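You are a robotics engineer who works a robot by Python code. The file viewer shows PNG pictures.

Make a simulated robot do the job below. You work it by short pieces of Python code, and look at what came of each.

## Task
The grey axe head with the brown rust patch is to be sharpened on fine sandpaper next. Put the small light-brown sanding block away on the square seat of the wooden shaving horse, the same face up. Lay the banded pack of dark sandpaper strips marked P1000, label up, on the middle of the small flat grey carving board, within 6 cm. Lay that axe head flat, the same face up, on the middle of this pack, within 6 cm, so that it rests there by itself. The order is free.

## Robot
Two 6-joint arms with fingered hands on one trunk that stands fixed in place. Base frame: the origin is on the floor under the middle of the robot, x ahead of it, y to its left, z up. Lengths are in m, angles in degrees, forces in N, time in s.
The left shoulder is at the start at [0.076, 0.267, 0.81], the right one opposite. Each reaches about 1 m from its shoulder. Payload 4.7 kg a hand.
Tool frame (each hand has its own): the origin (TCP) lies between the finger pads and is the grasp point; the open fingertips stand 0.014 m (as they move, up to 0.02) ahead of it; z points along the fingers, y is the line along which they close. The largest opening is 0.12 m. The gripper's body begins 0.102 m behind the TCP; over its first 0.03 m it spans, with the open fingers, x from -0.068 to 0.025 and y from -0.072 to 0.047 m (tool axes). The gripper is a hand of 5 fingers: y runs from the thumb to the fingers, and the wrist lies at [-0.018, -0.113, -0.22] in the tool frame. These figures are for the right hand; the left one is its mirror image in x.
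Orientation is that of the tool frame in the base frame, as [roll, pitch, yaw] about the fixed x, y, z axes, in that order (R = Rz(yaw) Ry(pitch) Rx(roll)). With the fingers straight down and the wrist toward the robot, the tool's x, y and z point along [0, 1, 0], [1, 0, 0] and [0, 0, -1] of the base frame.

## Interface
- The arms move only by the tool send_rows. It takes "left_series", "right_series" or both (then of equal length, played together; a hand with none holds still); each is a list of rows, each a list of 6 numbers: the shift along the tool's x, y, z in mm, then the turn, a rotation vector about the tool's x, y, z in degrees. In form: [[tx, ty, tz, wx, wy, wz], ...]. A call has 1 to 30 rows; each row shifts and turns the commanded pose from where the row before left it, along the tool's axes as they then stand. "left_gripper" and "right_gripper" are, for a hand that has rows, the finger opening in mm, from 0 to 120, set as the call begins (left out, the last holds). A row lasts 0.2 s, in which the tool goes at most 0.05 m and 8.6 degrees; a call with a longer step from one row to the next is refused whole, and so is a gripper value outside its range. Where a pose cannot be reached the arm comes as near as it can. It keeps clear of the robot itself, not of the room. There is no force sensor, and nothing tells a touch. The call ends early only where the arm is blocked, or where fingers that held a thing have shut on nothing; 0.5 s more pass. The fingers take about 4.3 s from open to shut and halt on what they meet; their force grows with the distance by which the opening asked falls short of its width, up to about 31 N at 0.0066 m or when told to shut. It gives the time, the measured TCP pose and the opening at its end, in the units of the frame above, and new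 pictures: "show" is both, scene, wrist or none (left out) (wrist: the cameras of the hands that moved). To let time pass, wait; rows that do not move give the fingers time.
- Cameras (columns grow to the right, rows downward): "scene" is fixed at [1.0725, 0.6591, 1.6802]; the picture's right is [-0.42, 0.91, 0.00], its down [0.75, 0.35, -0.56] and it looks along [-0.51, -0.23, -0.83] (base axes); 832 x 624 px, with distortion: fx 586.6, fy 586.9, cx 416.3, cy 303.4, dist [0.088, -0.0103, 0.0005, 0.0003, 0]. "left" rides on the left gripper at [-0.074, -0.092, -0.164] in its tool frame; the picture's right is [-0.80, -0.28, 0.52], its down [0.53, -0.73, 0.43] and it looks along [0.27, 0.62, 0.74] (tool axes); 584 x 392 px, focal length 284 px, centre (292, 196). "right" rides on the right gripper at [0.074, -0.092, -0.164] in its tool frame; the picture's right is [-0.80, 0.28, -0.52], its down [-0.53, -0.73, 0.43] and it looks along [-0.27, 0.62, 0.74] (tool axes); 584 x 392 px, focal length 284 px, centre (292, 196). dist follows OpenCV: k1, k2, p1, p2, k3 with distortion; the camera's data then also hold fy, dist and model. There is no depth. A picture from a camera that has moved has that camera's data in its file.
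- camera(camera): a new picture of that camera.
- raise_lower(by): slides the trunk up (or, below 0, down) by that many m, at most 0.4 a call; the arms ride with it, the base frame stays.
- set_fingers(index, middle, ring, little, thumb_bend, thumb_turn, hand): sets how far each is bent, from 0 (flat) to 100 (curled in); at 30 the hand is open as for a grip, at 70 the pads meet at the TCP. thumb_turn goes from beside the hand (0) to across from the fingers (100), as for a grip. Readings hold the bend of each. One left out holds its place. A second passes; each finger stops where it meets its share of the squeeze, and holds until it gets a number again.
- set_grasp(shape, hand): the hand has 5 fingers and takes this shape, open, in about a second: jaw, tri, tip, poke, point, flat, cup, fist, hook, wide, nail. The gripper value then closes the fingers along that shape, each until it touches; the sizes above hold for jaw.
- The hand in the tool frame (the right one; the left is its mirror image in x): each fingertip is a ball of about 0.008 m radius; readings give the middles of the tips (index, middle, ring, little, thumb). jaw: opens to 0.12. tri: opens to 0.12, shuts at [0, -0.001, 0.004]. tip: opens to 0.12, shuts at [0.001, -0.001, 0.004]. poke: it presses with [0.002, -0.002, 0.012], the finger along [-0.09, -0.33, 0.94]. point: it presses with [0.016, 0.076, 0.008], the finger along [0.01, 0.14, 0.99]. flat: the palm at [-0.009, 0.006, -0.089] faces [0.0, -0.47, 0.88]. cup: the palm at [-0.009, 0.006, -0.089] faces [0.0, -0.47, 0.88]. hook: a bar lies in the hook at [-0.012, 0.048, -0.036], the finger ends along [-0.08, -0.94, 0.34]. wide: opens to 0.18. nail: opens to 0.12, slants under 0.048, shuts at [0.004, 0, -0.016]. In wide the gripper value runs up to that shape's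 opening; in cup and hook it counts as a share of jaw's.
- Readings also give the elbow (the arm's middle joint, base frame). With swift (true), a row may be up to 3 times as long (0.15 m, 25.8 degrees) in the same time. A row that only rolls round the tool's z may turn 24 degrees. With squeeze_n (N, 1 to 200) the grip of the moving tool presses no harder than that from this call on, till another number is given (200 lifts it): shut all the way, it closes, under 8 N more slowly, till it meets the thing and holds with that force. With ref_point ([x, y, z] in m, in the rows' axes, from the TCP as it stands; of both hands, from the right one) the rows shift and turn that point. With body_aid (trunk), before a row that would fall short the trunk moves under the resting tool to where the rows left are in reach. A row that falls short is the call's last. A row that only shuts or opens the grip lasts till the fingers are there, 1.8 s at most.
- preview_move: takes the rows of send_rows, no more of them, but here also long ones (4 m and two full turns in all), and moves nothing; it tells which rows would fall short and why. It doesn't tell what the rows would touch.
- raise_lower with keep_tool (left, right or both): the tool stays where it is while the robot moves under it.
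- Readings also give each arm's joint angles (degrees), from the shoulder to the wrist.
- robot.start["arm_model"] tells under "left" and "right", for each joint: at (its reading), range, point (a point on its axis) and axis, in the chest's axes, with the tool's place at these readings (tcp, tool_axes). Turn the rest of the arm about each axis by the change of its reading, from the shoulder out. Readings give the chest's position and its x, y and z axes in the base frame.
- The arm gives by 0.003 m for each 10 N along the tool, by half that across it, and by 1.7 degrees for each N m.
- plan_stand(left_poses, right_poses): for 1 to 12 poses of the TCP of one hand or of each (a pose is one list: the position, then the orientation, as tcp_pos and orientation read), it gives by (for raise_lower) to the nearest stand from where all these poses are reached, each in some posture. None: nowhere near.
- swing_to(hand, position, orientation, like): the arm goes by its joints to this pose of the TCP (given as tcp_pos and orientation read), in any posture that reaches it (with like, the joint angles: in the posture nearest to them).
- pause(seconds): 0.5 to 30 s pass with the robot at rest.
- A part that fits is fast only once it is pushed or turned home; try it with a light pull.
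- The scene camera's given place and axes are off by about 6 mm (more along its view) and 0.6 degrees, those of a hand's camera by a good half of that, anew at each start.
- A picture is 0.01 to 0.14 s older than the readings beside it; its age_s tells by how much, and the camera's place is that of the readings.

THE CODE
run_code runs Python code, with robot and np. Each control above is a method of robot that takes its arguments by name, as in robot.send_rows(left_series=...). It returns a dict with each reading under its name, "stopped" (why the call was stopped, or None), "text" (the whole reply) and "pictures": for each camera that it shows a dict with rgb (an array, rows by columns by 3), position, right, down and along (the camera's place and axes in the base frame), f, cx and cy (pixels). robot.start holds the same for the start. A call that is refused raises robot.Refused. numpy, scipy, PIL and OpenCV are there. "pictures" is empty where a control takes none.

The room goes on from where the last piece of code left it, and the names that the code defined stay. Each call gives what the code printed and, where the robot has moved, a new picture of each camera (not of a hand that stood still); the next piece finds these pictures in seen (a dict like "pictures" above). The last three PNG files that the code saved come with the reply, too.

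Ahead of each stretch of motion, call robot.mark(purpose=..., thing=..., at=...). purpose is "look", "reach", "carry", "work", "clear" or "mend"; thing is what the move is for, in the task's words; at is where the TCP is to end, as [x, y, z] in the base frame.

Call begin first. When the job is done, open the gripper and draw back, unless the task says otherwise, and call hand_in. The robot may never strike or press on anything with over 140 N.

Request:
begin()

```text
The code runs in /workdir/runs/start0.
time: 0.0
left_tcp_pos: [0.4772, 0.4997, 1.0026]
left_orientation: [-179.9, 0.0, 90.0]
left_width: 0.1196
left_shape: jaw
left_bend: [30.0, 30.0, 30.0, 30.0, 30.0, 97.0]
left_fingertips: [[-0.0072, 0.0679, 0.004], [0.0136, 0.0677, 0.0048], [0.0332, 0.0692, -0.0001], [0.0509, 0.0665, -0.022], [0.0006, -0.069, 0.0027]]
left_joint angles: [15.5, 140.4, 0.0, 95.2, 136.3, -64.0, 8.7]
left_elbow: [0.044, 0.537, 1.1393]
right_tcp_pos: [0.7094, 0.0261, 1.0921]
right_orientation: [-179.9, 0.1, 90.0]
right_width: 0.1196
right_shape: jaw
right_bend: [30.0, 30.0, 30.0, 30.0, 30.0, 97.0]
right_fingertips: [[0.0076, 0.0688, 0.0036], [-0.0137, 0.0669, 0.0045], [-0.0329, 0.0682, -0.0005], [-0.0508, 0.0671, -0.0216], [-0.0001, -0.0697, 0.0028]]
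right_joint angles: [121.2, 8.2, 0.0, 35.0, 13.7, -115.1, 25.7]
right_elbow: [0.4326, -0.1196, 1.058]
trunk travel left (down, up): [-0.286, 0.654]
chest position: [0.0033, 0.0011, 0.8078]
chest axes: [[1.0, 0.0, -0.0035], [0.0, 1.0, -0.0023], [0.0035, 0.0023, 1.0]]
at 0 s; pictures: scene, right, left
```

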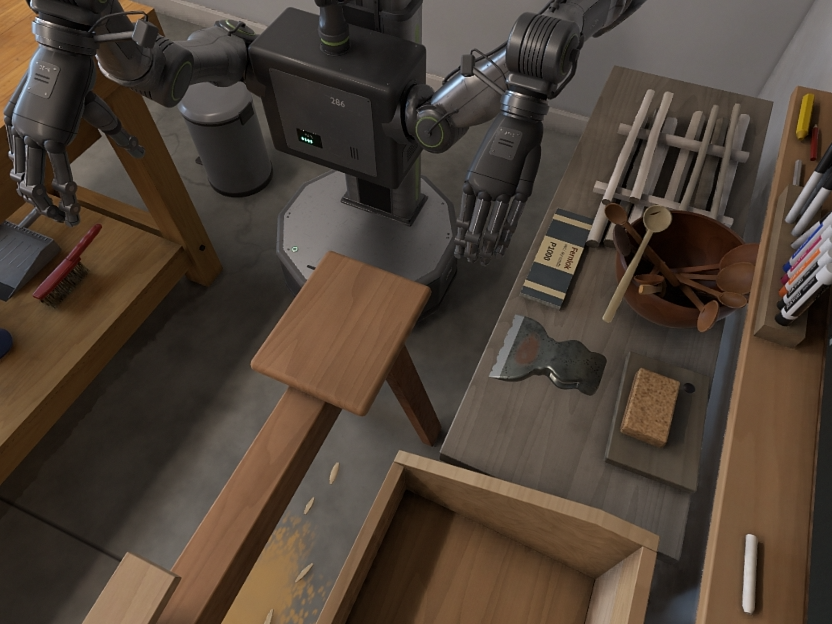

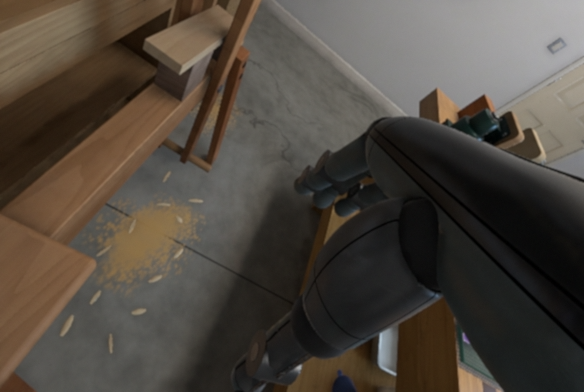

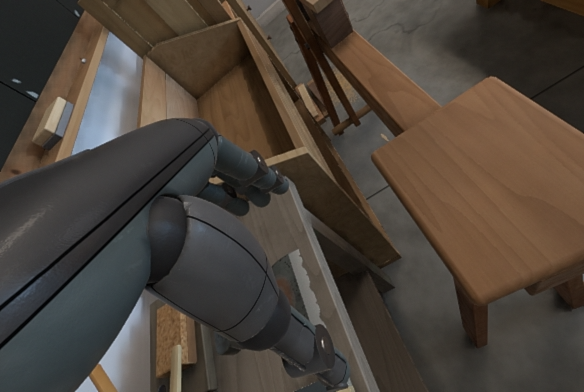

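```python
import cv2, json
from PIL import Image
S=robot.start
print(S.keys())
for k,p in S['pictures'].items():
    print(k,{a:(b if a!='rgb' else b.shape) for a,b in p.items()})
print(S['arm_model'])
def crop(p,box,s,name):
    im=Image.fromarray(p['rgb'] if isinstance(p,dict) else p).crop(box)
    im=im.resize((int(im.width*s),int(im.height*s)),Image.BICUBIC); im.save(name)
sc=S['pictures']['scene']
crop(sc,(470,190,730,510),4,'a.png')
crop(sc,(230,230,470,470),4,'b.png')
crop(S['pictures']['left'],(0,0,584,392),2,'c.png')
```

```text
dict_keys(['stopped', 'text', 'time', 'left_tcp_pos', 'left_orientation', 'left_width', 'left_shape', 'left_bend', 'left_fingertips', 'left_joint angles', 'left_elbow', 'right_tcp_pos', 'right_orientation', 'right_width', 'right_shape', 'right_bend', 'right_fingertips', 'right_joint angles', 'right_elbow', 'trunk travel left (down, up)', 'chest position', 'chest axes', 'pictures', 'arm_model'])
scene {'position': array([1.0725, 0.6591, 1.6802]), 'right': array([-0.4209,  0.9071,  0.    ]), 'down': array([ 0.7533,  0.3496, -0.5571]), 'along': array([-0.5053, -0.2345, -0.8305]), 'f': 586.6, 'cx': 416.3, 'cy': 303.4, 'fy': 586.9, 'dist': array([ 0.088 , -0.0103,  0.0005,  0.0003,  0.    ]), 'model': 'radial', 'age_s': 0.036, 'rgb': (624, 832, 3)}
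right {'position': array([0.6175, 0.1017, 1.2562]), 'right': array([ 0.2794, -0.8044,  0.5241]), 'down': array([-0.7334, -0.5312, -0.4242]), 'along': array([ 0.6197, -0.2658, -0.7385]), 'f': 284.0, 'cx': 292.0, 'cy': 196.0, 'age_s': 0.052, 'rgb': (392, 584, 3)}
left {'position': array([0.3836, 0.4274, 1.1683]), 'right': array([-0.2809, -0.804 , -0.524 ]), 'down': array([-0.7331,  0.5322, -0.4235]), 'along': array([ 0.6194,  0.2652, -0.739 ]), 'f': 284.0, 'cx': 292.0, 'cy': 196.0, 'age_s': 0.055, 'rgb': (392, 584, 3)}
{'left': {'at': [15.51, 140.38, 0.0, 95.16, 136.28, -64.0, 8.72], 'range': [[-66.0, 170.0], [-23.0, 147.0], [0.0, 0.0], [2.0, 144.0], [-164.0, 164.0], [-115.0, 115.0], [-172.0, 172.0]], 'point': [[0.0672, 0.1894, 0.001], [0.0731, 0.2647, 0.002], [0.0541, 0.347, 0.0983], [0.0407, 0.5362, 0.3315], [0.1401, 0.5424, 0.3763], [0.3557, 0.512, 0.4184], [0.389, 0.5122, 0.3747]], 'axis': [[0.001, -0.9547, -0.2977], [0.9627, -0.0796, 0.2586], [0.0, 0.0, 0.0], [0.2259, 0.7626, -0.6061], [-0.9722, 0.137, -0.1899], [-0.1206, -0.9881, -0.0957], [-0.6066, -0.003, 0.795]], 'slides': [False, False, False, False, False, False, False], 'tcp': [0.4704, 0.495, 0.1987], 'tool_axes': [[0.0, 1.0, 0.0037], [1.0, 0.0, 0.006], [0.006, 0.0037, -1.0]]}, 'right': {'at': [121.21, 8.2, 0.0, 35.04, 13.71, -115.13, 25.67], 'range': [[-66.0, 170.0], [-23.0, 147.0], [0.0, 0.0], [2.0, 144.0], [-164.0, 164.0], [-115.0, 115.0], [-172.0, 172.0]], 'point': [[0.0672, -0.1931, 0.0001], [0.0862, -0.2587, 0.0324], [0.1942, -0.2204, 0.0896], [0.4293, -0.1227, 0.2494], [0.4996, -0.0832, 0.3231], [0.5864, 0.0031, 0.508], [0.6198, 0.0032, 0.4643]], 'axis': [[-0.001, -0.956, 0.2933], [0.521, -0.2509, -0.8159], [0.0, 0.0, 0.0], [0.1323, -0.9205, 0.3676], [0.3913, 0.3892, 0.8339], [0.3443, -0.9023, 0.2596], [0.6065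, 0.0027, -0.7951]], 'slides': [False, False, False, False, False, False, False], 'tcp': [0.7011, 0.0217, 0.2884], 'tool_axes': [[0.0001, 1.0, 0.0035], [1.0, -0.0001, 0.0059], [0.0059, 0.0035, -1.0]]}}
at 0 s; pictures: a.png, b.png, c.png
```

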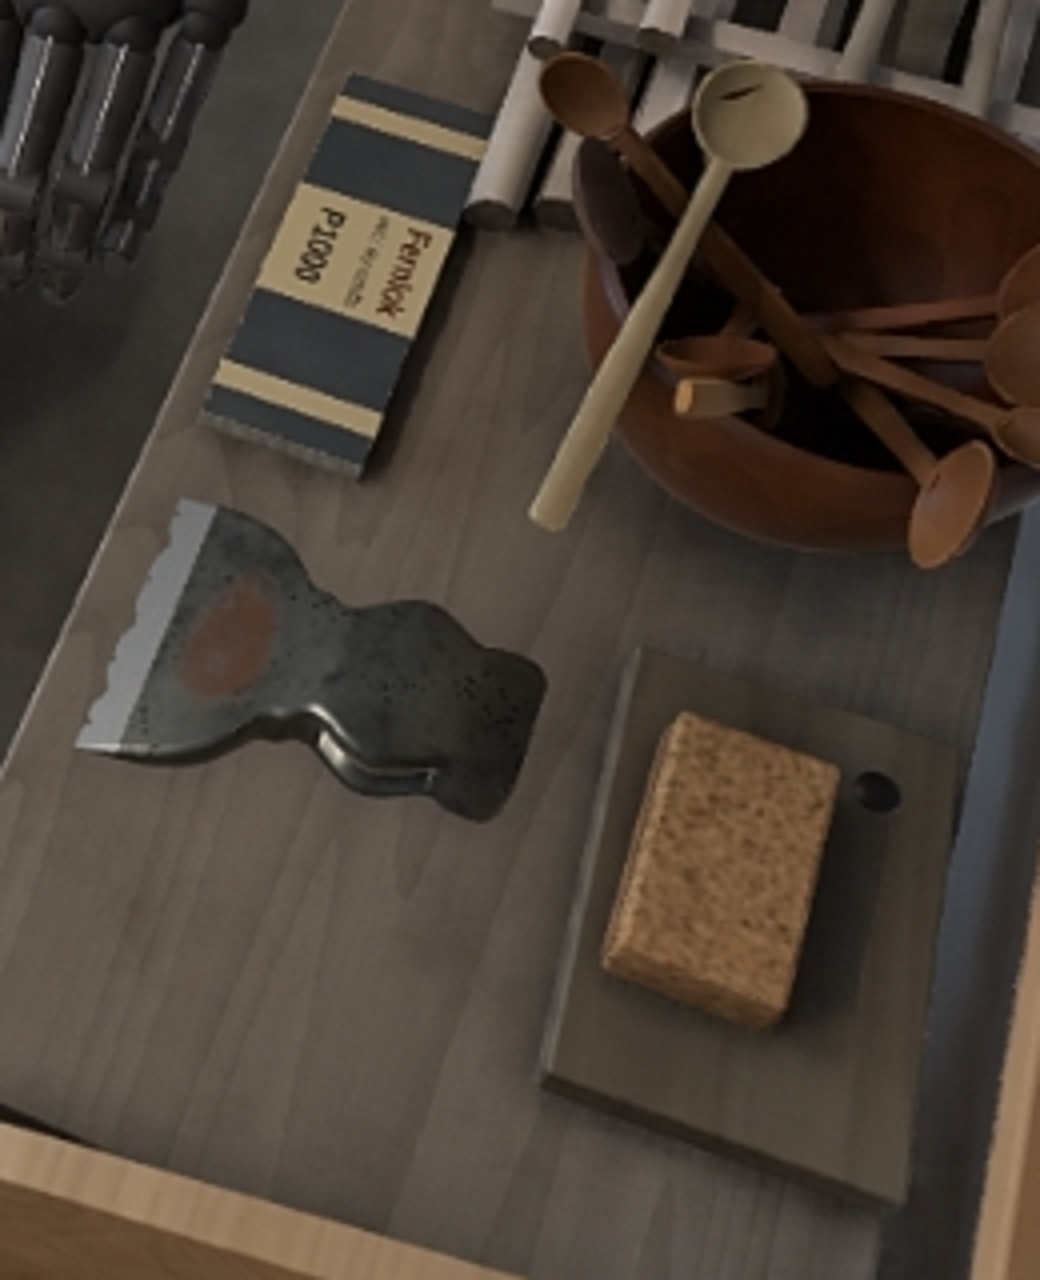

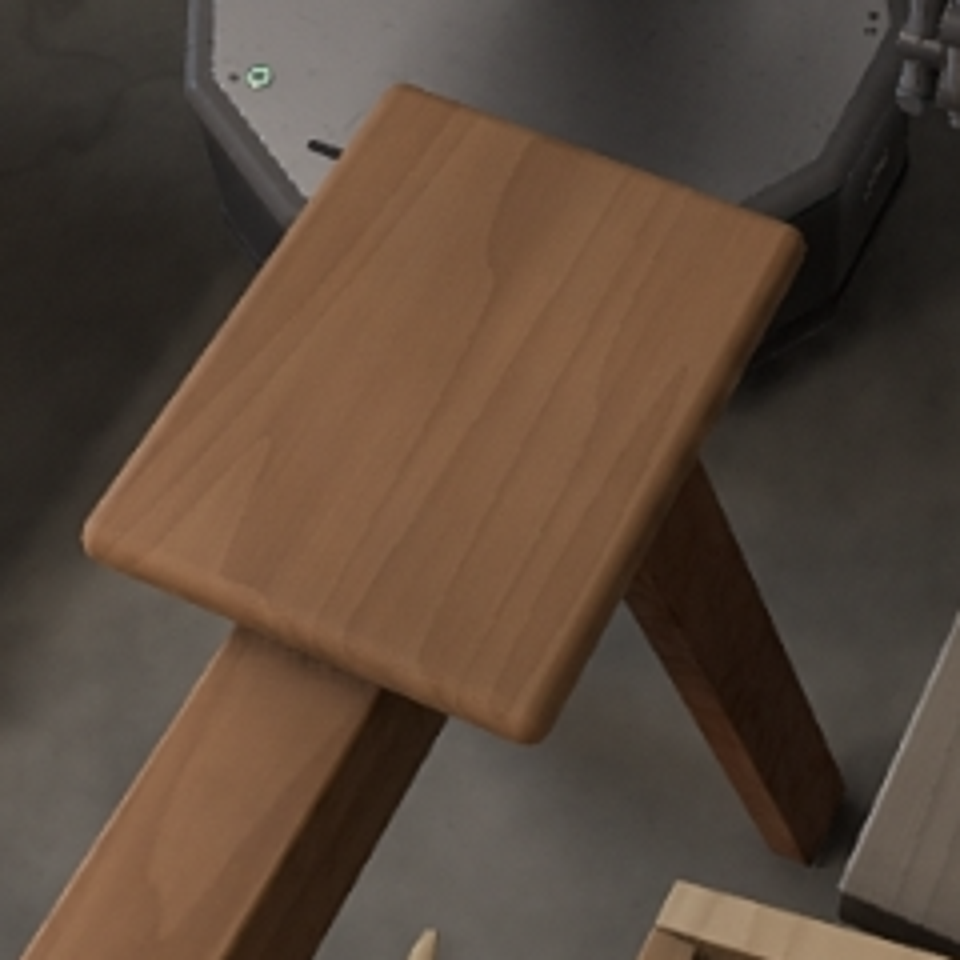

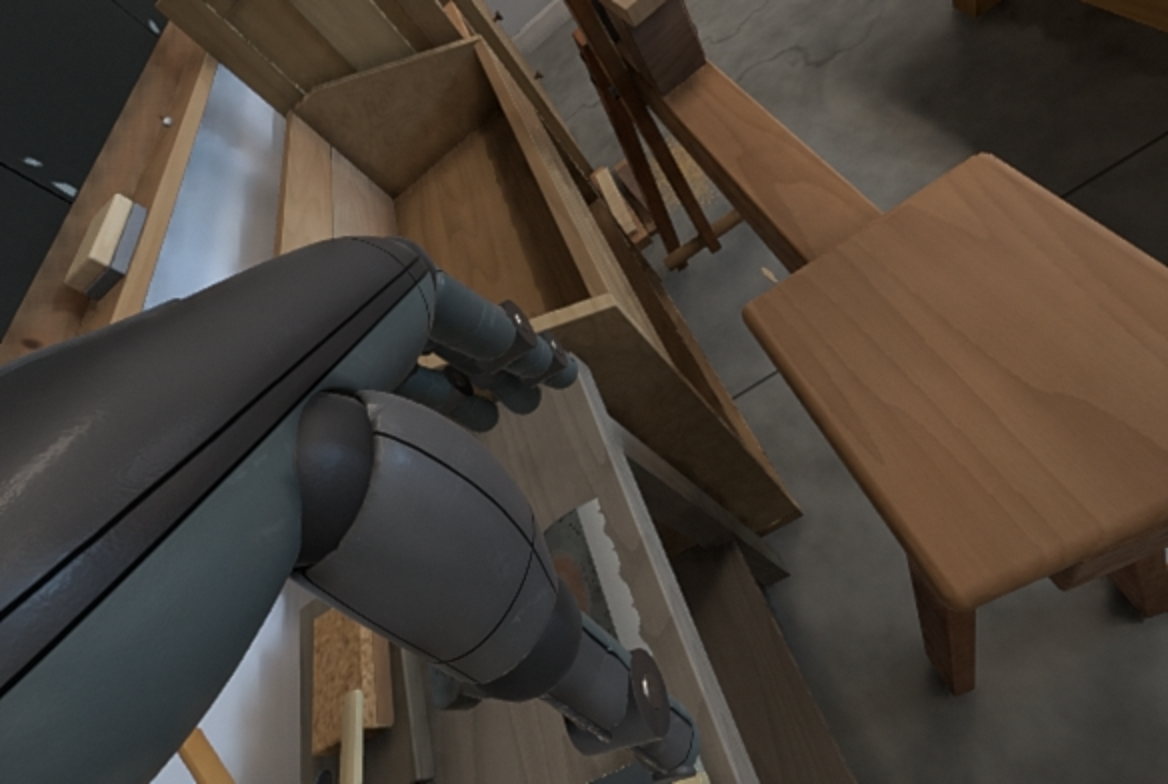

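```python
from scipy.spatial.transform import Rotation as Rot
np.set_printoptions(precision=4,suppress=True,linewidth=160)
def ray(p,uv):
    u,v=uv
    if 'dist' in p:
        K=np.array([[p['f'],0,p['cx']],[0,p.get('fy',p['f']),p['cy']],[0,0,1]])
        x,y=cv2.undistortPoints(np.array([[[u,v]]],float),K,np.array(p['dist'],float))[0,0]
    else:
        x,y=(u-p['cx'])/p['f'],(v-p['cy'])/p['f']
    d=x*np.array(p['right'])+y*np.array(p['down'])+np.array(p['along'])
    return np.array(p['position']),d/np.linalg.norm(d)
def onz(p,uv,z):
    o,d=ray(p,uv); return o+d*(z-o[2])/d[2]
def proj(p,X):
    X=np.atleast_2d(X)-np.array(p['position'])
    c=np.stack([X@p['right'],X@p['down'],X@p['along']],1)
    x,y=c[:,0]/c[:,2],c[:,1]/c[:,2]
    if 'dist' in p:
        k1,k2,p1,p2,k3=p['dist']; r2=x*x+y*y; g=1+k1*r2+k2*r2**2+k3*r2**3
        x,y=x*g+2*p1*x*y+p2*(r2+2*x*x),y*g+p1*(r2+2*y*y)+2*p2*x*y
    return np.stack([x*p['f']+p['cx'],y*p.get('fy',p['f'])+p['cy']],1)
def tri(*obs):
    A=np.zeros((3,3));b=np.zeros(3);rs=[]
    for p,uv in obs:
        o,d=ray(p,uv);M=np.eye(3)-np.outer(d,d);A+=M;b+=M@o;rs.append((o,M))
    X=np.linalg.solve(A,b)
    return X,[round(float(np.linalg.norm(M@(X-o))),4) for o,M in rs]
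L0=S['pictures']['left'];R0=S['pictures']['right']
a=lambda x,y:(470+x/4-.375,190+y/4-.375); b=lambda x,y:(230+x/4-.375,230+y/4-.375); c=lambda x,y:(x/2-.25,y/2-.25)
print('axe corner',tri((sc,a(78,747)),(L0,c(597,499))))
print('spoon end',tri((sc,a(548,522)),(L0,c(352,692))))
print('seat1',tri((sc,b(85,535)),(L0,c(985,155))))
print('seat1',tri((sc,b(85,535)),(L0,c(985,155)),(R0,(95,263))))
print('seat2',tri((sc,b(530,730)),(L0,c(745,312))))
print('seat3',tri((sc,b(802,238)),(L0,c(955,600))))
print('box corner',tri((sc,b(678,882)),(L0,c(611,295))))
print('leg',tri((sc,b(843,810)),(L0,c(955,693))))
crop(L0,(130,230,390,392),5,'a.png')
crop(sc,(560,60,832,360),4,'b.png')
crop(sc,(400,330,832,624),3,'c.png')
```

```text
axe corner (array([0.6068, 0.5846, 0.7818]), [0.0048, 0.0048])
spoon end (array([0.505 , 0.7231, 0.9108]), [0.0046, 0.0046])
seat1 (array([0.7358, 0.1712, 0.7188]), [0.0028, 0.0028])
seat1 (array([0.7334, 0.1737, 0.7209]), [0.005, 0.0017, 0.004])
seat2 (array([0.7347, 0.4027, 0.7193]), [0.0045, 0.0045])
seat3 (array([0.4453, 0.4014, 0.7207]), [0.0026, 0.0026])
box corner (array([0.7897, 0.5007, 0.7859]), [0.0023, 0.0023])
leg (array([ 0.429 ,  0.4448, -0.0282]), [0.0032, 0.0032])
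at 0 s; pictures: a.png, b.png, c.png
```

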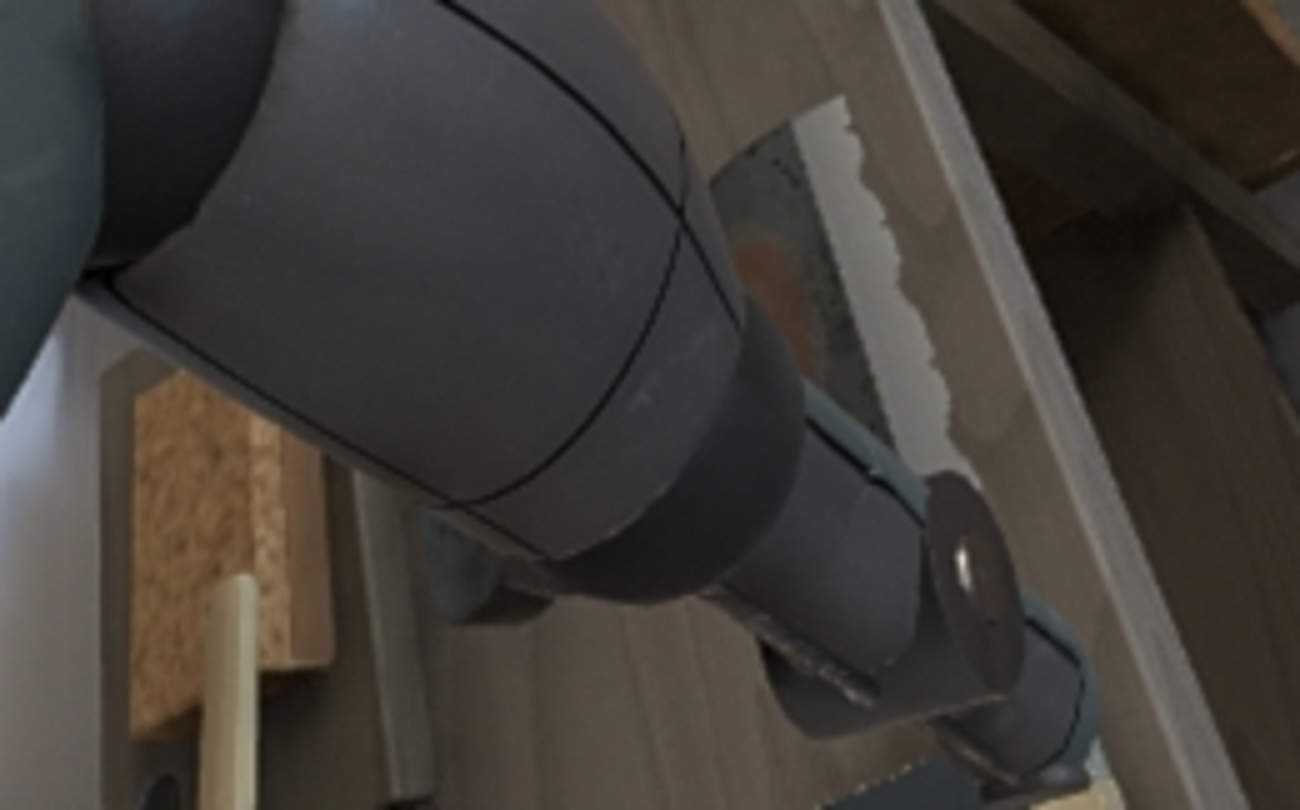

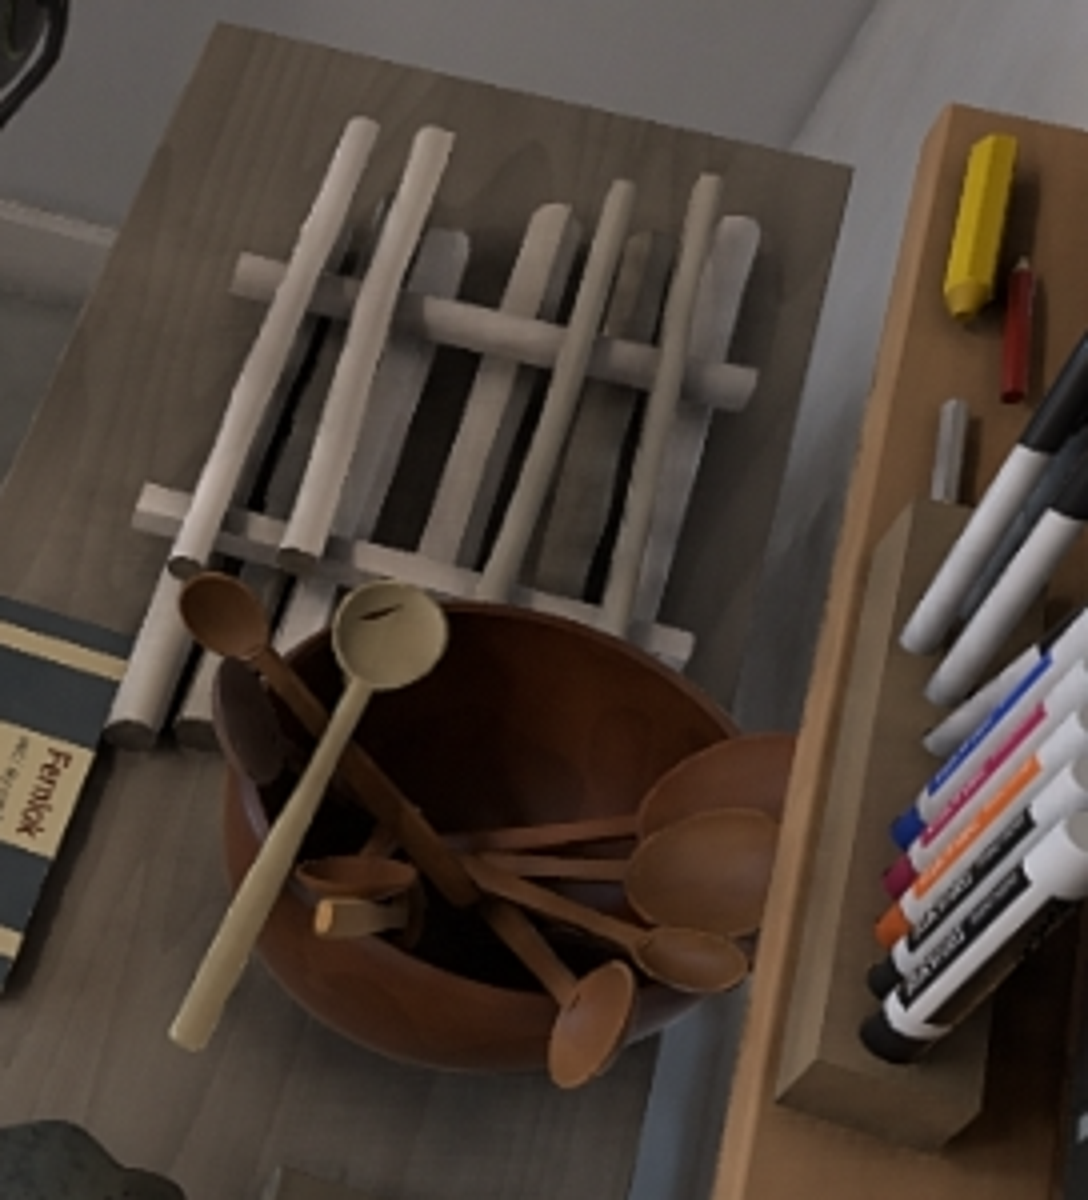

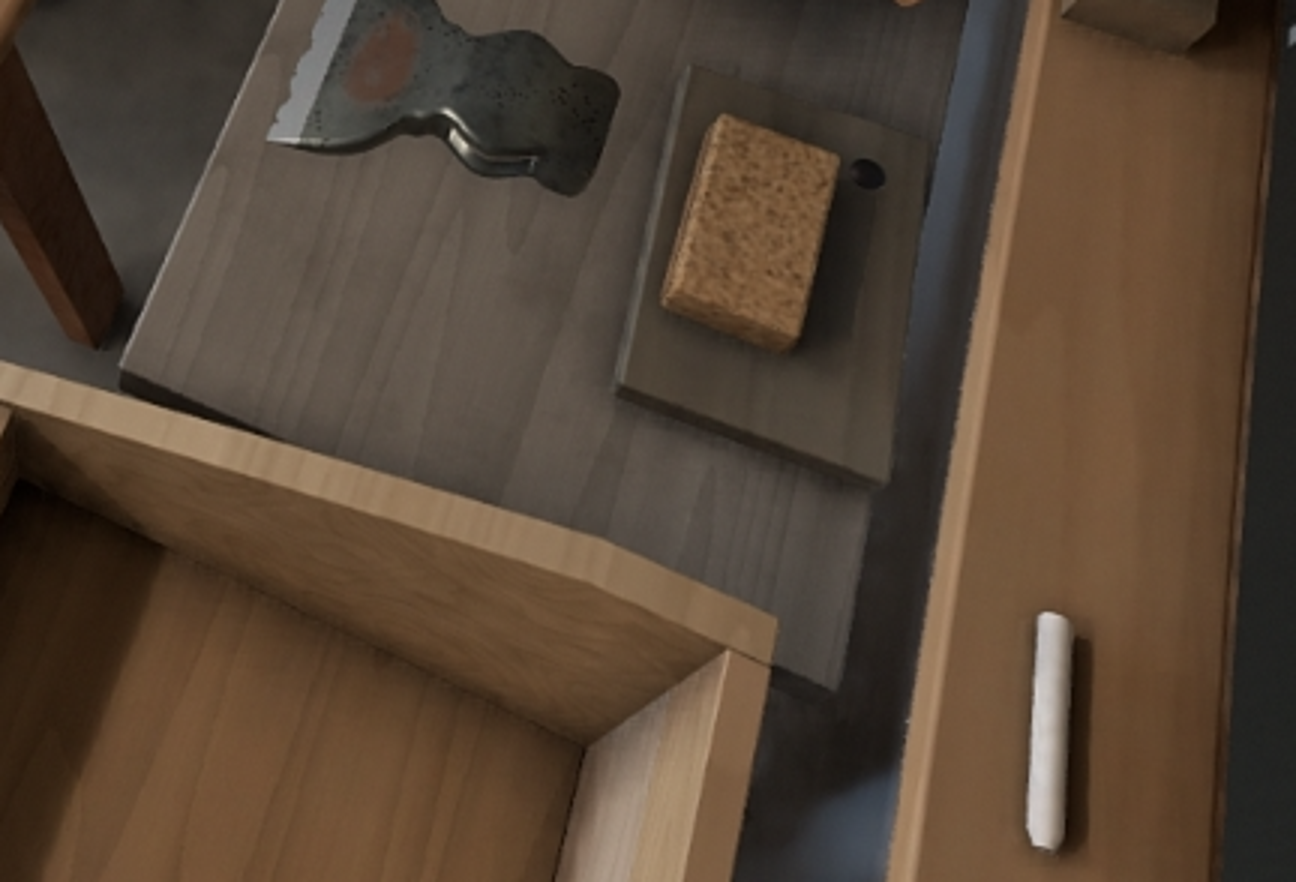

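```python
l5=lambda x,y:(130+x/5-.4,230+y/5-.4)
print('block top near-right corner',tri((sc,a(838,768)),(L0,l5(132,740))))
print('block top far-right corner',tri((sc,a(785,1012)),(L0,l5(136,398))))
print('block top near-left',tri((sc,a(685,714)),(L0,l5(255,672))))
print('board near-left top',tri((sc,a(640,648)),(L0,l5(390,800))))
print('board far-right top',tri((sc,a(907,1198)),(L0,l5(101,375))))
print('axe bevel',tri((sc,a(122,745)),(L0,l5(792,123))))
print('axe corner',tri((sc,a(78,747)),(L0,l5(843,96))))
print('pack corner',tri((sc,a(204,412)),(L0,l5(1010,720))))
def plane(p,u1,u2):
    o,d1=ray(p,u1);_,d2=ray(p,u2);n=np.cross(d1,d2);n/=np.linalg.norm(n);return n,n@o
def line2(p1,p2,xs):
    out=[]
    for x in xs:
        A=np.array([p1[0],p2[0],[1,0,0]]);out.append(np.linalg.solve(A,[p1[1],p2[1],x]))
    return np.array(out)
print('shelf low edge',line2(plane(sc,(792,95),(696,620)),plane(L0,c(217,62),c(141,305)),[.3,.6,.9]))
print('bench edge',line2(plane(sc,(614,66),(440,451)),plane(L0,l5(878,0),l5(1205,810)),[.3,.6,.75]))
for z in (0.775,):
    print('bench',[onz(sc,u,z) for u in [(614,66),(773,101),(679,559),(440,451)]])
    print('board',[onz(sc,a(*u),z+.015) for u in [(640,648),(957,748),(907,1198),(543,1072)]])
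    print('block',[onz(sc,a(*u),z+.05) for u in [(685,714),(838,768),(785,1012),(607,957)]])
    print('pack',[onz(sc,a(*u),z+.02) for u in [(350,73),(505,122),(362,465),(204,410)]])
    print('axe',[onz(sc,a(*u),z+.015) for u in [(78,747),(184,500),(545,670),(495,815),(300,710),(345,607)]])
crop(sc,(430,150,560,280),8,'a.png')
crop(sc,(0,90,160,240),7,'b.png')
```

```text
block top near-right corner (array([0.512, 0.86 , 0.832]), [0.0049, 0.0049])
block top far-right corner (array([0.6211, 0.862 , 0.8309]), [0.0049, 0.0049])
block top near-left (array([0.5128, 0.8026, 0.833 ]), [0.0065, 0.0065])
board near-left top (array([0.4713, 0.7831, 0.804 ]), [0.0058, 0.0058])
board far-right top (array([0.6588, 0.9204, 0.8031]), [0.004, 0.004])
axe bevel (array([0.603 , 0.6011, 0.7911]), [0.0041, 0.0041])
axe corner (array([0.6072, 0.5844, 0.7823]), [0.0045, 0.0045])
pack corner (array([0.4301, 0.5818, 0.8037]), [0.0108, 0.0108])
shelf low edge [[0.3    0.8698 1.0224]
 [0.6    0.8708 1.0229]
 [0.9    0.8717 1.0233]]
bench edge [[0.3    0.5555 0.7962]
 [0.6    0.5579 0.8024]
 [0.75   0.5591 0.8056]]
bench [array([-0.3255,  0.5494,  0.775 ]), array([-0.3336,  0.9125,  0.775 ]), array([0.7581, 0.9197, 0.775 ]), array([0.7609, 0.5558, 0.775 ])]
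board [array([0.4672, 0.7809, 0.79  ]), array([0.4594, 0.9076, 0.79  ]), array([0.6559, 0.921 , 0.79  ]), array([0.667 , 0.7906, 0.79  ])]
block [array([0.5136, 0.7993, 0.825 ]), array([0.5121, 0.8581, 0.825 ]), array([0.622 , 0.8596, 0.825 ]), array([0.6289, 0.796 , 0.825 ])]
pack [array([0.2029, 0.5697, 0.795 ]), array([0.2031, 0.6489, 0.795 ]), array([0.4297, 0.6465, 0.795 ]), array([0.4307, 0.5723, 0.795 ])]
axe [array([0.6133, 0.581 , 0.79  ]), array([0.4777, 0.5801, 0.79  ]), array([0.4948, 0.7474, 0.79  ]), array([0.5697, 0.7463, 0.79  ]), array([0.5572, 0.6597, 0.79  ]), array([0.5007, 0.6618, 0.79  ])]
at 0 s; pictures: a.png, b.png
```

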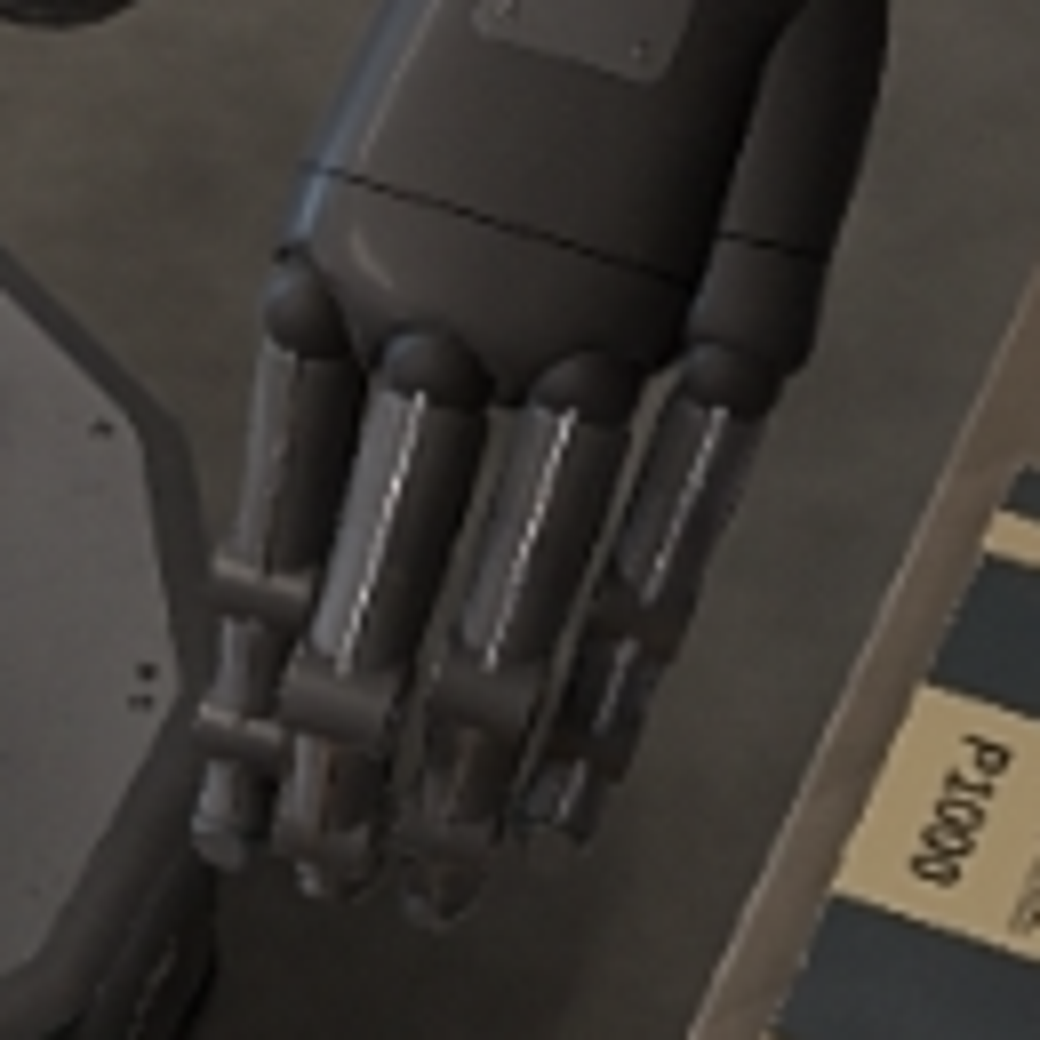

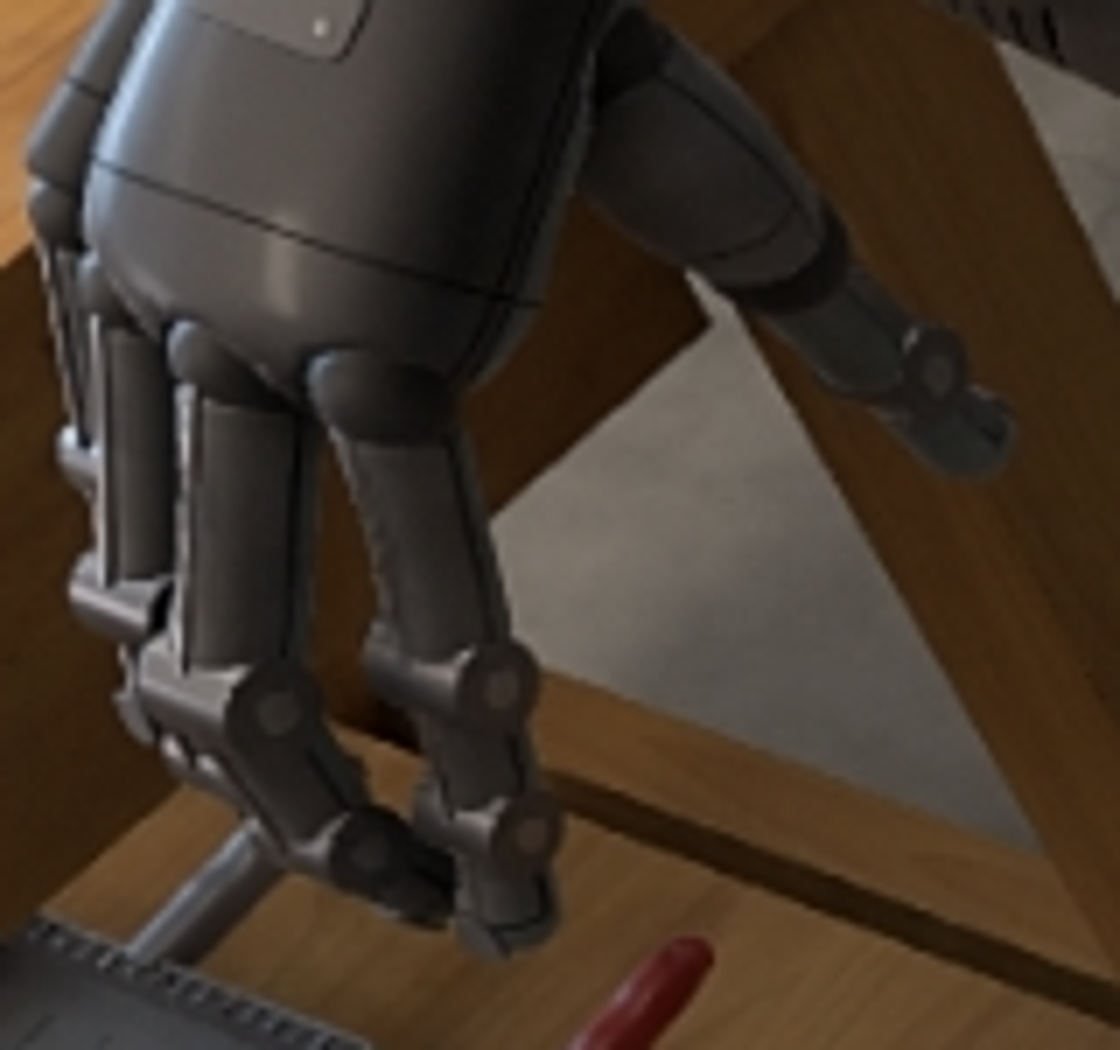

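```python
def pose(r,h='left'):
    return np.array(r[h+'_tcp_pos']),Rot.from_euler('xyz',r[h+'_orientation'],degrees=True).as_matrix()
def tips(r,h='left'):
    p,R=pose(r,h);return p+np.array(r[h+'_fingertips'])@R.T
from PIL import ImageDraw
def show(p,box,s,name,pts=(),polys=(),rad=None,gain=1.0):
    rgb=np.clip((p['rgb']/255.)**(1/gain)*255,0,255).astype(np.uint8)
    im=Image.fromarray(rgb).crop(box); im=im.resize((int(im.width*s),int(im.height*s)),Image.BICUBIC)
    d=ImageDraw.Draw(im)
    T=lambda X:(proj(p,X)+.5-np.array(box[:2]))*s
    for X in pts:
        u=T(X)[0]; r=3 if rad is None else rad*p['f']/((X-p['position'])@p['along'])*s
        d.ellipse([u[0]-r,u[1]-r,u[0]+r,u[1]+r],outline=(0,255,0))
    for P in polys:
        u=T(np.array(P)); d.line([tuple(x) for x in u]+[tuple(u[0])],fill=(255,0,0))
    im.save(name)
show(sc,(430,190,560,280),9,'a.png',tips(S),rad=.008,gain=1.5)
show(sc,(0,120,160,240),7,'b.png',tips(S,'right'),rad=.008,gain=1.5)
show(L0,(180,130,400,392),4,'c.png',tips(S),rad=.008,gain=1.5)
```

```text
at 0 s; pictures: a.png, b.png, c.png
```

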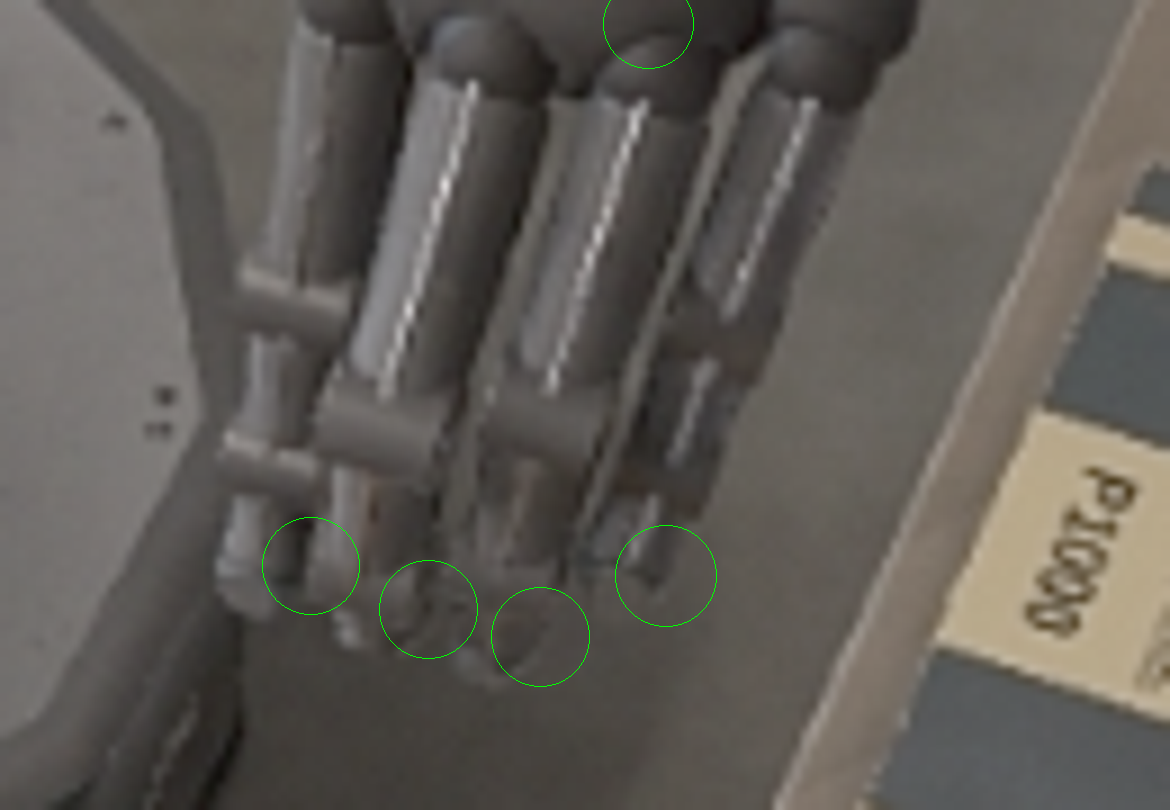

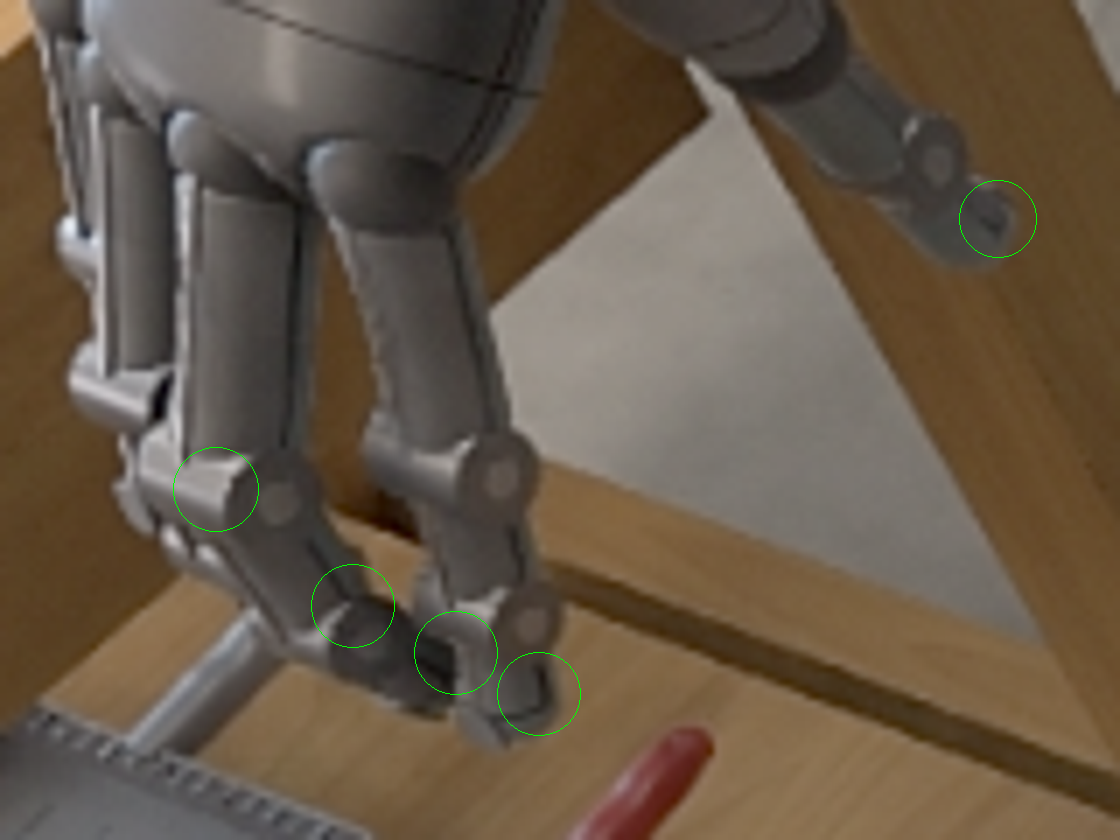

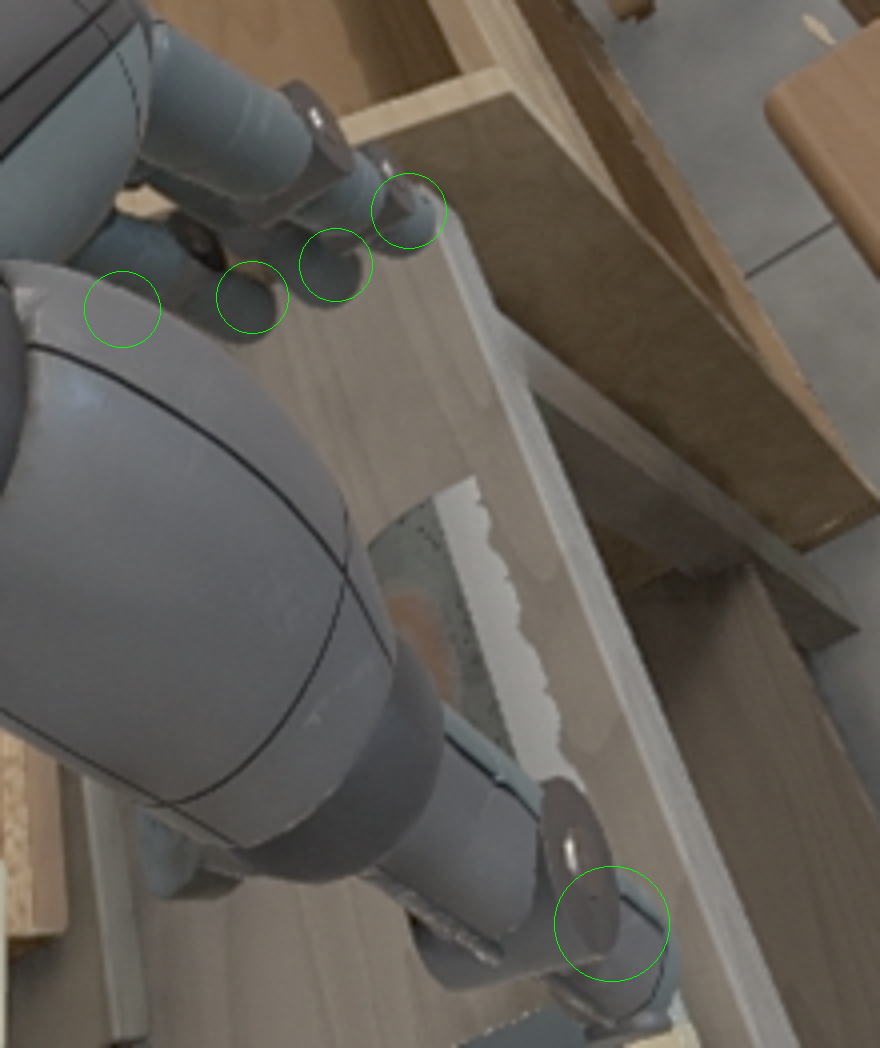

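```python
from scipy.optimize import least_squares
def corr(p,d):
    # d: shift (camera axes), rotvec (camera axes)
    C=np.stack([p['right'],p['down'],p['along']],1)
    q=dict(p); q['position']=p['position']+C@d[:3]
    C2=C@Rot.from_rotvec(d[3:]).as_matrix()
    q['right'],q['down'],q['along']=C2.T
    return q
PICS={'s0':(sc,'scene'),'l0':(L0,'left'),'r0':(R0,'right')}
OBS={
'axe_c1':[('s0',a(78,747)),('l0',l5(843,96))],
'axe_bev1':[('s0',a(122,745)),('l0',l5(792,123))],
'spoon_end':[('s0',a(548,522)),('l0',l5(238,577))],
'seat1':[('s0',b(85,535)),('l0',c(985,155)),('r0',(95,263))],
'seat2':[('s0',b(530,730)),('l0',c(745,312))],
'seat3':[('s0',b(802,238)),('l0',c(955,600))],
'box':[('s0',b(678,882)),('l0',c(611,295))],
'blk_nr':[('s0',a(838,768)),('l0',l5(132,740))],
'blk_fr':[('s0',a(785,1012)),('l0',l5(136,398))],
'brd_nl':[('s0',a(640,648)),('l0',l5(390,800))],
'brd_fr':[('s0',a(907,1198)),('l0',l5(101,375))],
}
tl,tr=tips(S),tips(S,'right')
KNOWN=[('s0',(430+260/9-.5,190+570/9-.5),tl[0],1.0),('s0',(430+378/9-.5,190+607/9-.5),tl[1],1.0),('s0',(430+497/9-.5,190+640/9-.5),tl[2],1.0),
('s0',(508/7-.5,120+702/7-.5),tr[0],1.0),('s0',(968/7-.5,120+226/7-.5),tr[4],1.5),
('l0',(180+406/4-.5,130+219/4-.5),tl[0],1.5),('l0',(180+329/4-.5,130+273/4-.5),tl[1],1.5),('l0',(180+244/4-.5,130+307/4-.5),tl[2],1.5)]
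CAL={k:np.zeros(6) for k in('scene','left','right')}
def bundle(verbose=True):
    global CAL,PT
    names=list(OBS)
    X0=[tri(*[(PICS[k][0],u) for k,u in OBS[n]])[0] for n in names]
    hp=[k for k in PICS if PICS[k][1]!='scene']
    def un(x):
        cal={'scene':x[:6],'left':x[6:12],'right':x[12:18]}
        per={k:x[18+6*i:24+6*i] for i,k in enumerate(hp)}
        return cal,per,x[18+6*len(hp):].reshape(-1,3)
    def f(x):
        cal,per,X=un(x);P={k:corr(p,cal[cn]+per.get(k,0)) for k,(p,cn) in PICS.items()}
        r=[cal['scene']/np.array([.004,.004,.007,.007,.007,.007])]
        for h in('left','right'): r.append(cal[h]/np.array([.0022,.0022,.004,.004,.004,.004]))
        for k in hp: r.append(per[k]/np.array([.0005]*3+[.0015]*3))
        for n,Xi in zip(names,X):
            for k,u in OBS[n]: r.append((proj(P[k],Xi)[0]-u)/.8)
        for k,u,Xi,s in KNOWN: r.append((proj(P[k],Xi)[0]-u)/s)
        return np.concatenate(r)
    s=least_squares(f,np.concatenate([np.zeros(18+6*len(hp)),np.ravel(X0)]),loss='soft_l1',f_scale=1.5,x_scale=.01)
    CAL,per,X=un(s.x);PT=dict(zip(names,X))
    P={k:corr(p,CAL[cn]+per.get(k,0)) for k,(p,cn) in PICS.items()}
    if verbose:
        print(CAL)
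        for n in names: print(n,PT[n],[round(float(np.linalg.norm(proj(P[k],PT[n])[0]-u)),1) for k,u in OBS[n]])
    return P
P=bundle()
s0,l0=P['s0'],P['l0']
print('shelf edge',line2(plane(s0,(792,95),(696,620)),plane(l0,c(217,62),c(141,305)),[.3,.6,.9]))
print('shelf top edge',line2(plane(s0,(798,86),(703,620)),plane(l0,c(205,55),c(112,318)),[.3,.6,.9]))
print('bench edge',line2(plane(s0,(614,66),(440,451)),plane(l0,l5(878,0),l5(1240,810)),[.3,.6,.75]))
print('orange handle',tri((s0,a(683,398)),(l0,c(190,735))))
for z in(.86,.89,.92,.95):
    print(z,[onz(s0,a(*u),z)[:2] for u in[(583,95),(750,115),(683,398),(715,355),(950,505),(930,565),(575,170),(790,82),(800,465)]])
```

```text
{'scene': array([ 0.0026,  0.0007, -0.0032,  0.0012,  0.0045,  0.0021]), 'left': array([ 0.0006, -0.001 ,  0.0022,  0.001 ,  0.0005,  0.0016]), 'right': array([ 0.0003, -0.0007,  0.0013,  0.0012,  0.0008,  0.0006])}
axe_c1 [0.6068 0.5871 0.783 ] [0.0, 0.0]
axe_bev1 [0.6028 0.6039 0.7916] [0.3, 0.3]
spoon_end [0.506  0.7268 0.909 ] [0.8, 0.5]
seat1 [0.7324 0.1758 0.722 ] [0.3, 0.2, 0.2]
seat2 [0.7328 0.4054 0.7213] [0.5, 0.5]
seat3 [0.4454 0.4045 0.7255] [1.3, 0.6]
box [0.7883 0.503  0.7865] [0.8, 1.0]
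blk_nr [0.513  0.8652 0.8309] [0.3, 0.2]
blk_fr [0.6225 0.8662 0.8302] [0.2, 0.2]
brd_nl [0.4715 0.7881 0.8027] [0.9, 0.6]
brd_fr [0.6605 0.9248 0.8024] [0.3, 0.3]
shelf edge [[0.3    0.8806 1.0175]
 [0.6    0.88   1.0182]
 [0.9    0.8793 1.019 ]]
shelf top edge [[0.3    0.8806 1.0354]
 [0.6    0.8799 1.0363]
 [0.9    0.8792 1.0372]]
bench edge [[0.3    0.5584 0.7524]
 [0.6    0.5624 0.783 ]
 [0.75   0.5643 0.7983]]
orange handle (array([0.4917, 0.7506, 0.9885]), [0.0001, 0.0001])
0.86 [array([0.2313, 0.6859]), array([0.2127, 0.7577]), array([0.3841, 0.7669]), array([0.356, 0.774]), array([0.3931, 0.8756]), array([0.4257, 0.8734]), array([0.2777, 0.6942]), array([0.185 , 0.7698]), array([0.3983, 0.8177])]
0.89 [array([0.262 , 0.6851]), array([0.2441, 0.7543]), array([0.4092, 0.7631]), array([0.3821, 0.7699]), array([0.418 , 0.8679]), array([0.4494, 0.8657]), array([0.3067, 0.693 ]), array([0.2174, 0.7659]), array([0.4229, 0.812 ])]
0.92 [array([0.2927, 0.6842]), array([0.2755, 0.7508]), array([0.4344, 0.7593]), array([0.4083, 0.7659]), array([0.4428, 0.8601]), array([0.473, 0.858]), array([0.3358, 0.6919]), array([0.2498, 0.7619]), array([0.4475, 0.8064])]
0.95 [array([0.3235, 0.6834]), array([0.3069, 0.7473]), array([0.4595, 0.7555]), array([0.4345, 0.7618]), array([0.4676, 0.8523]), array([0.4966, 0.8503]), array([0.3648, 0.6907]), array([0.2822, 0.758 ]), array([0.4722, 0.8007])]
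at 0 s; pictures: none, as the robot has not moved
```

```python
show(L0,(60,320,200,392),8,'a.png',gain=1.5)
show(sc,(590,190,770,350),7,'b.png',gain=1.8)
show(sc,(480,300,620,410),9,'c.png',gain=1.8)
```

```text
at 0 s; pictures: a.png, b.png, c.png
```

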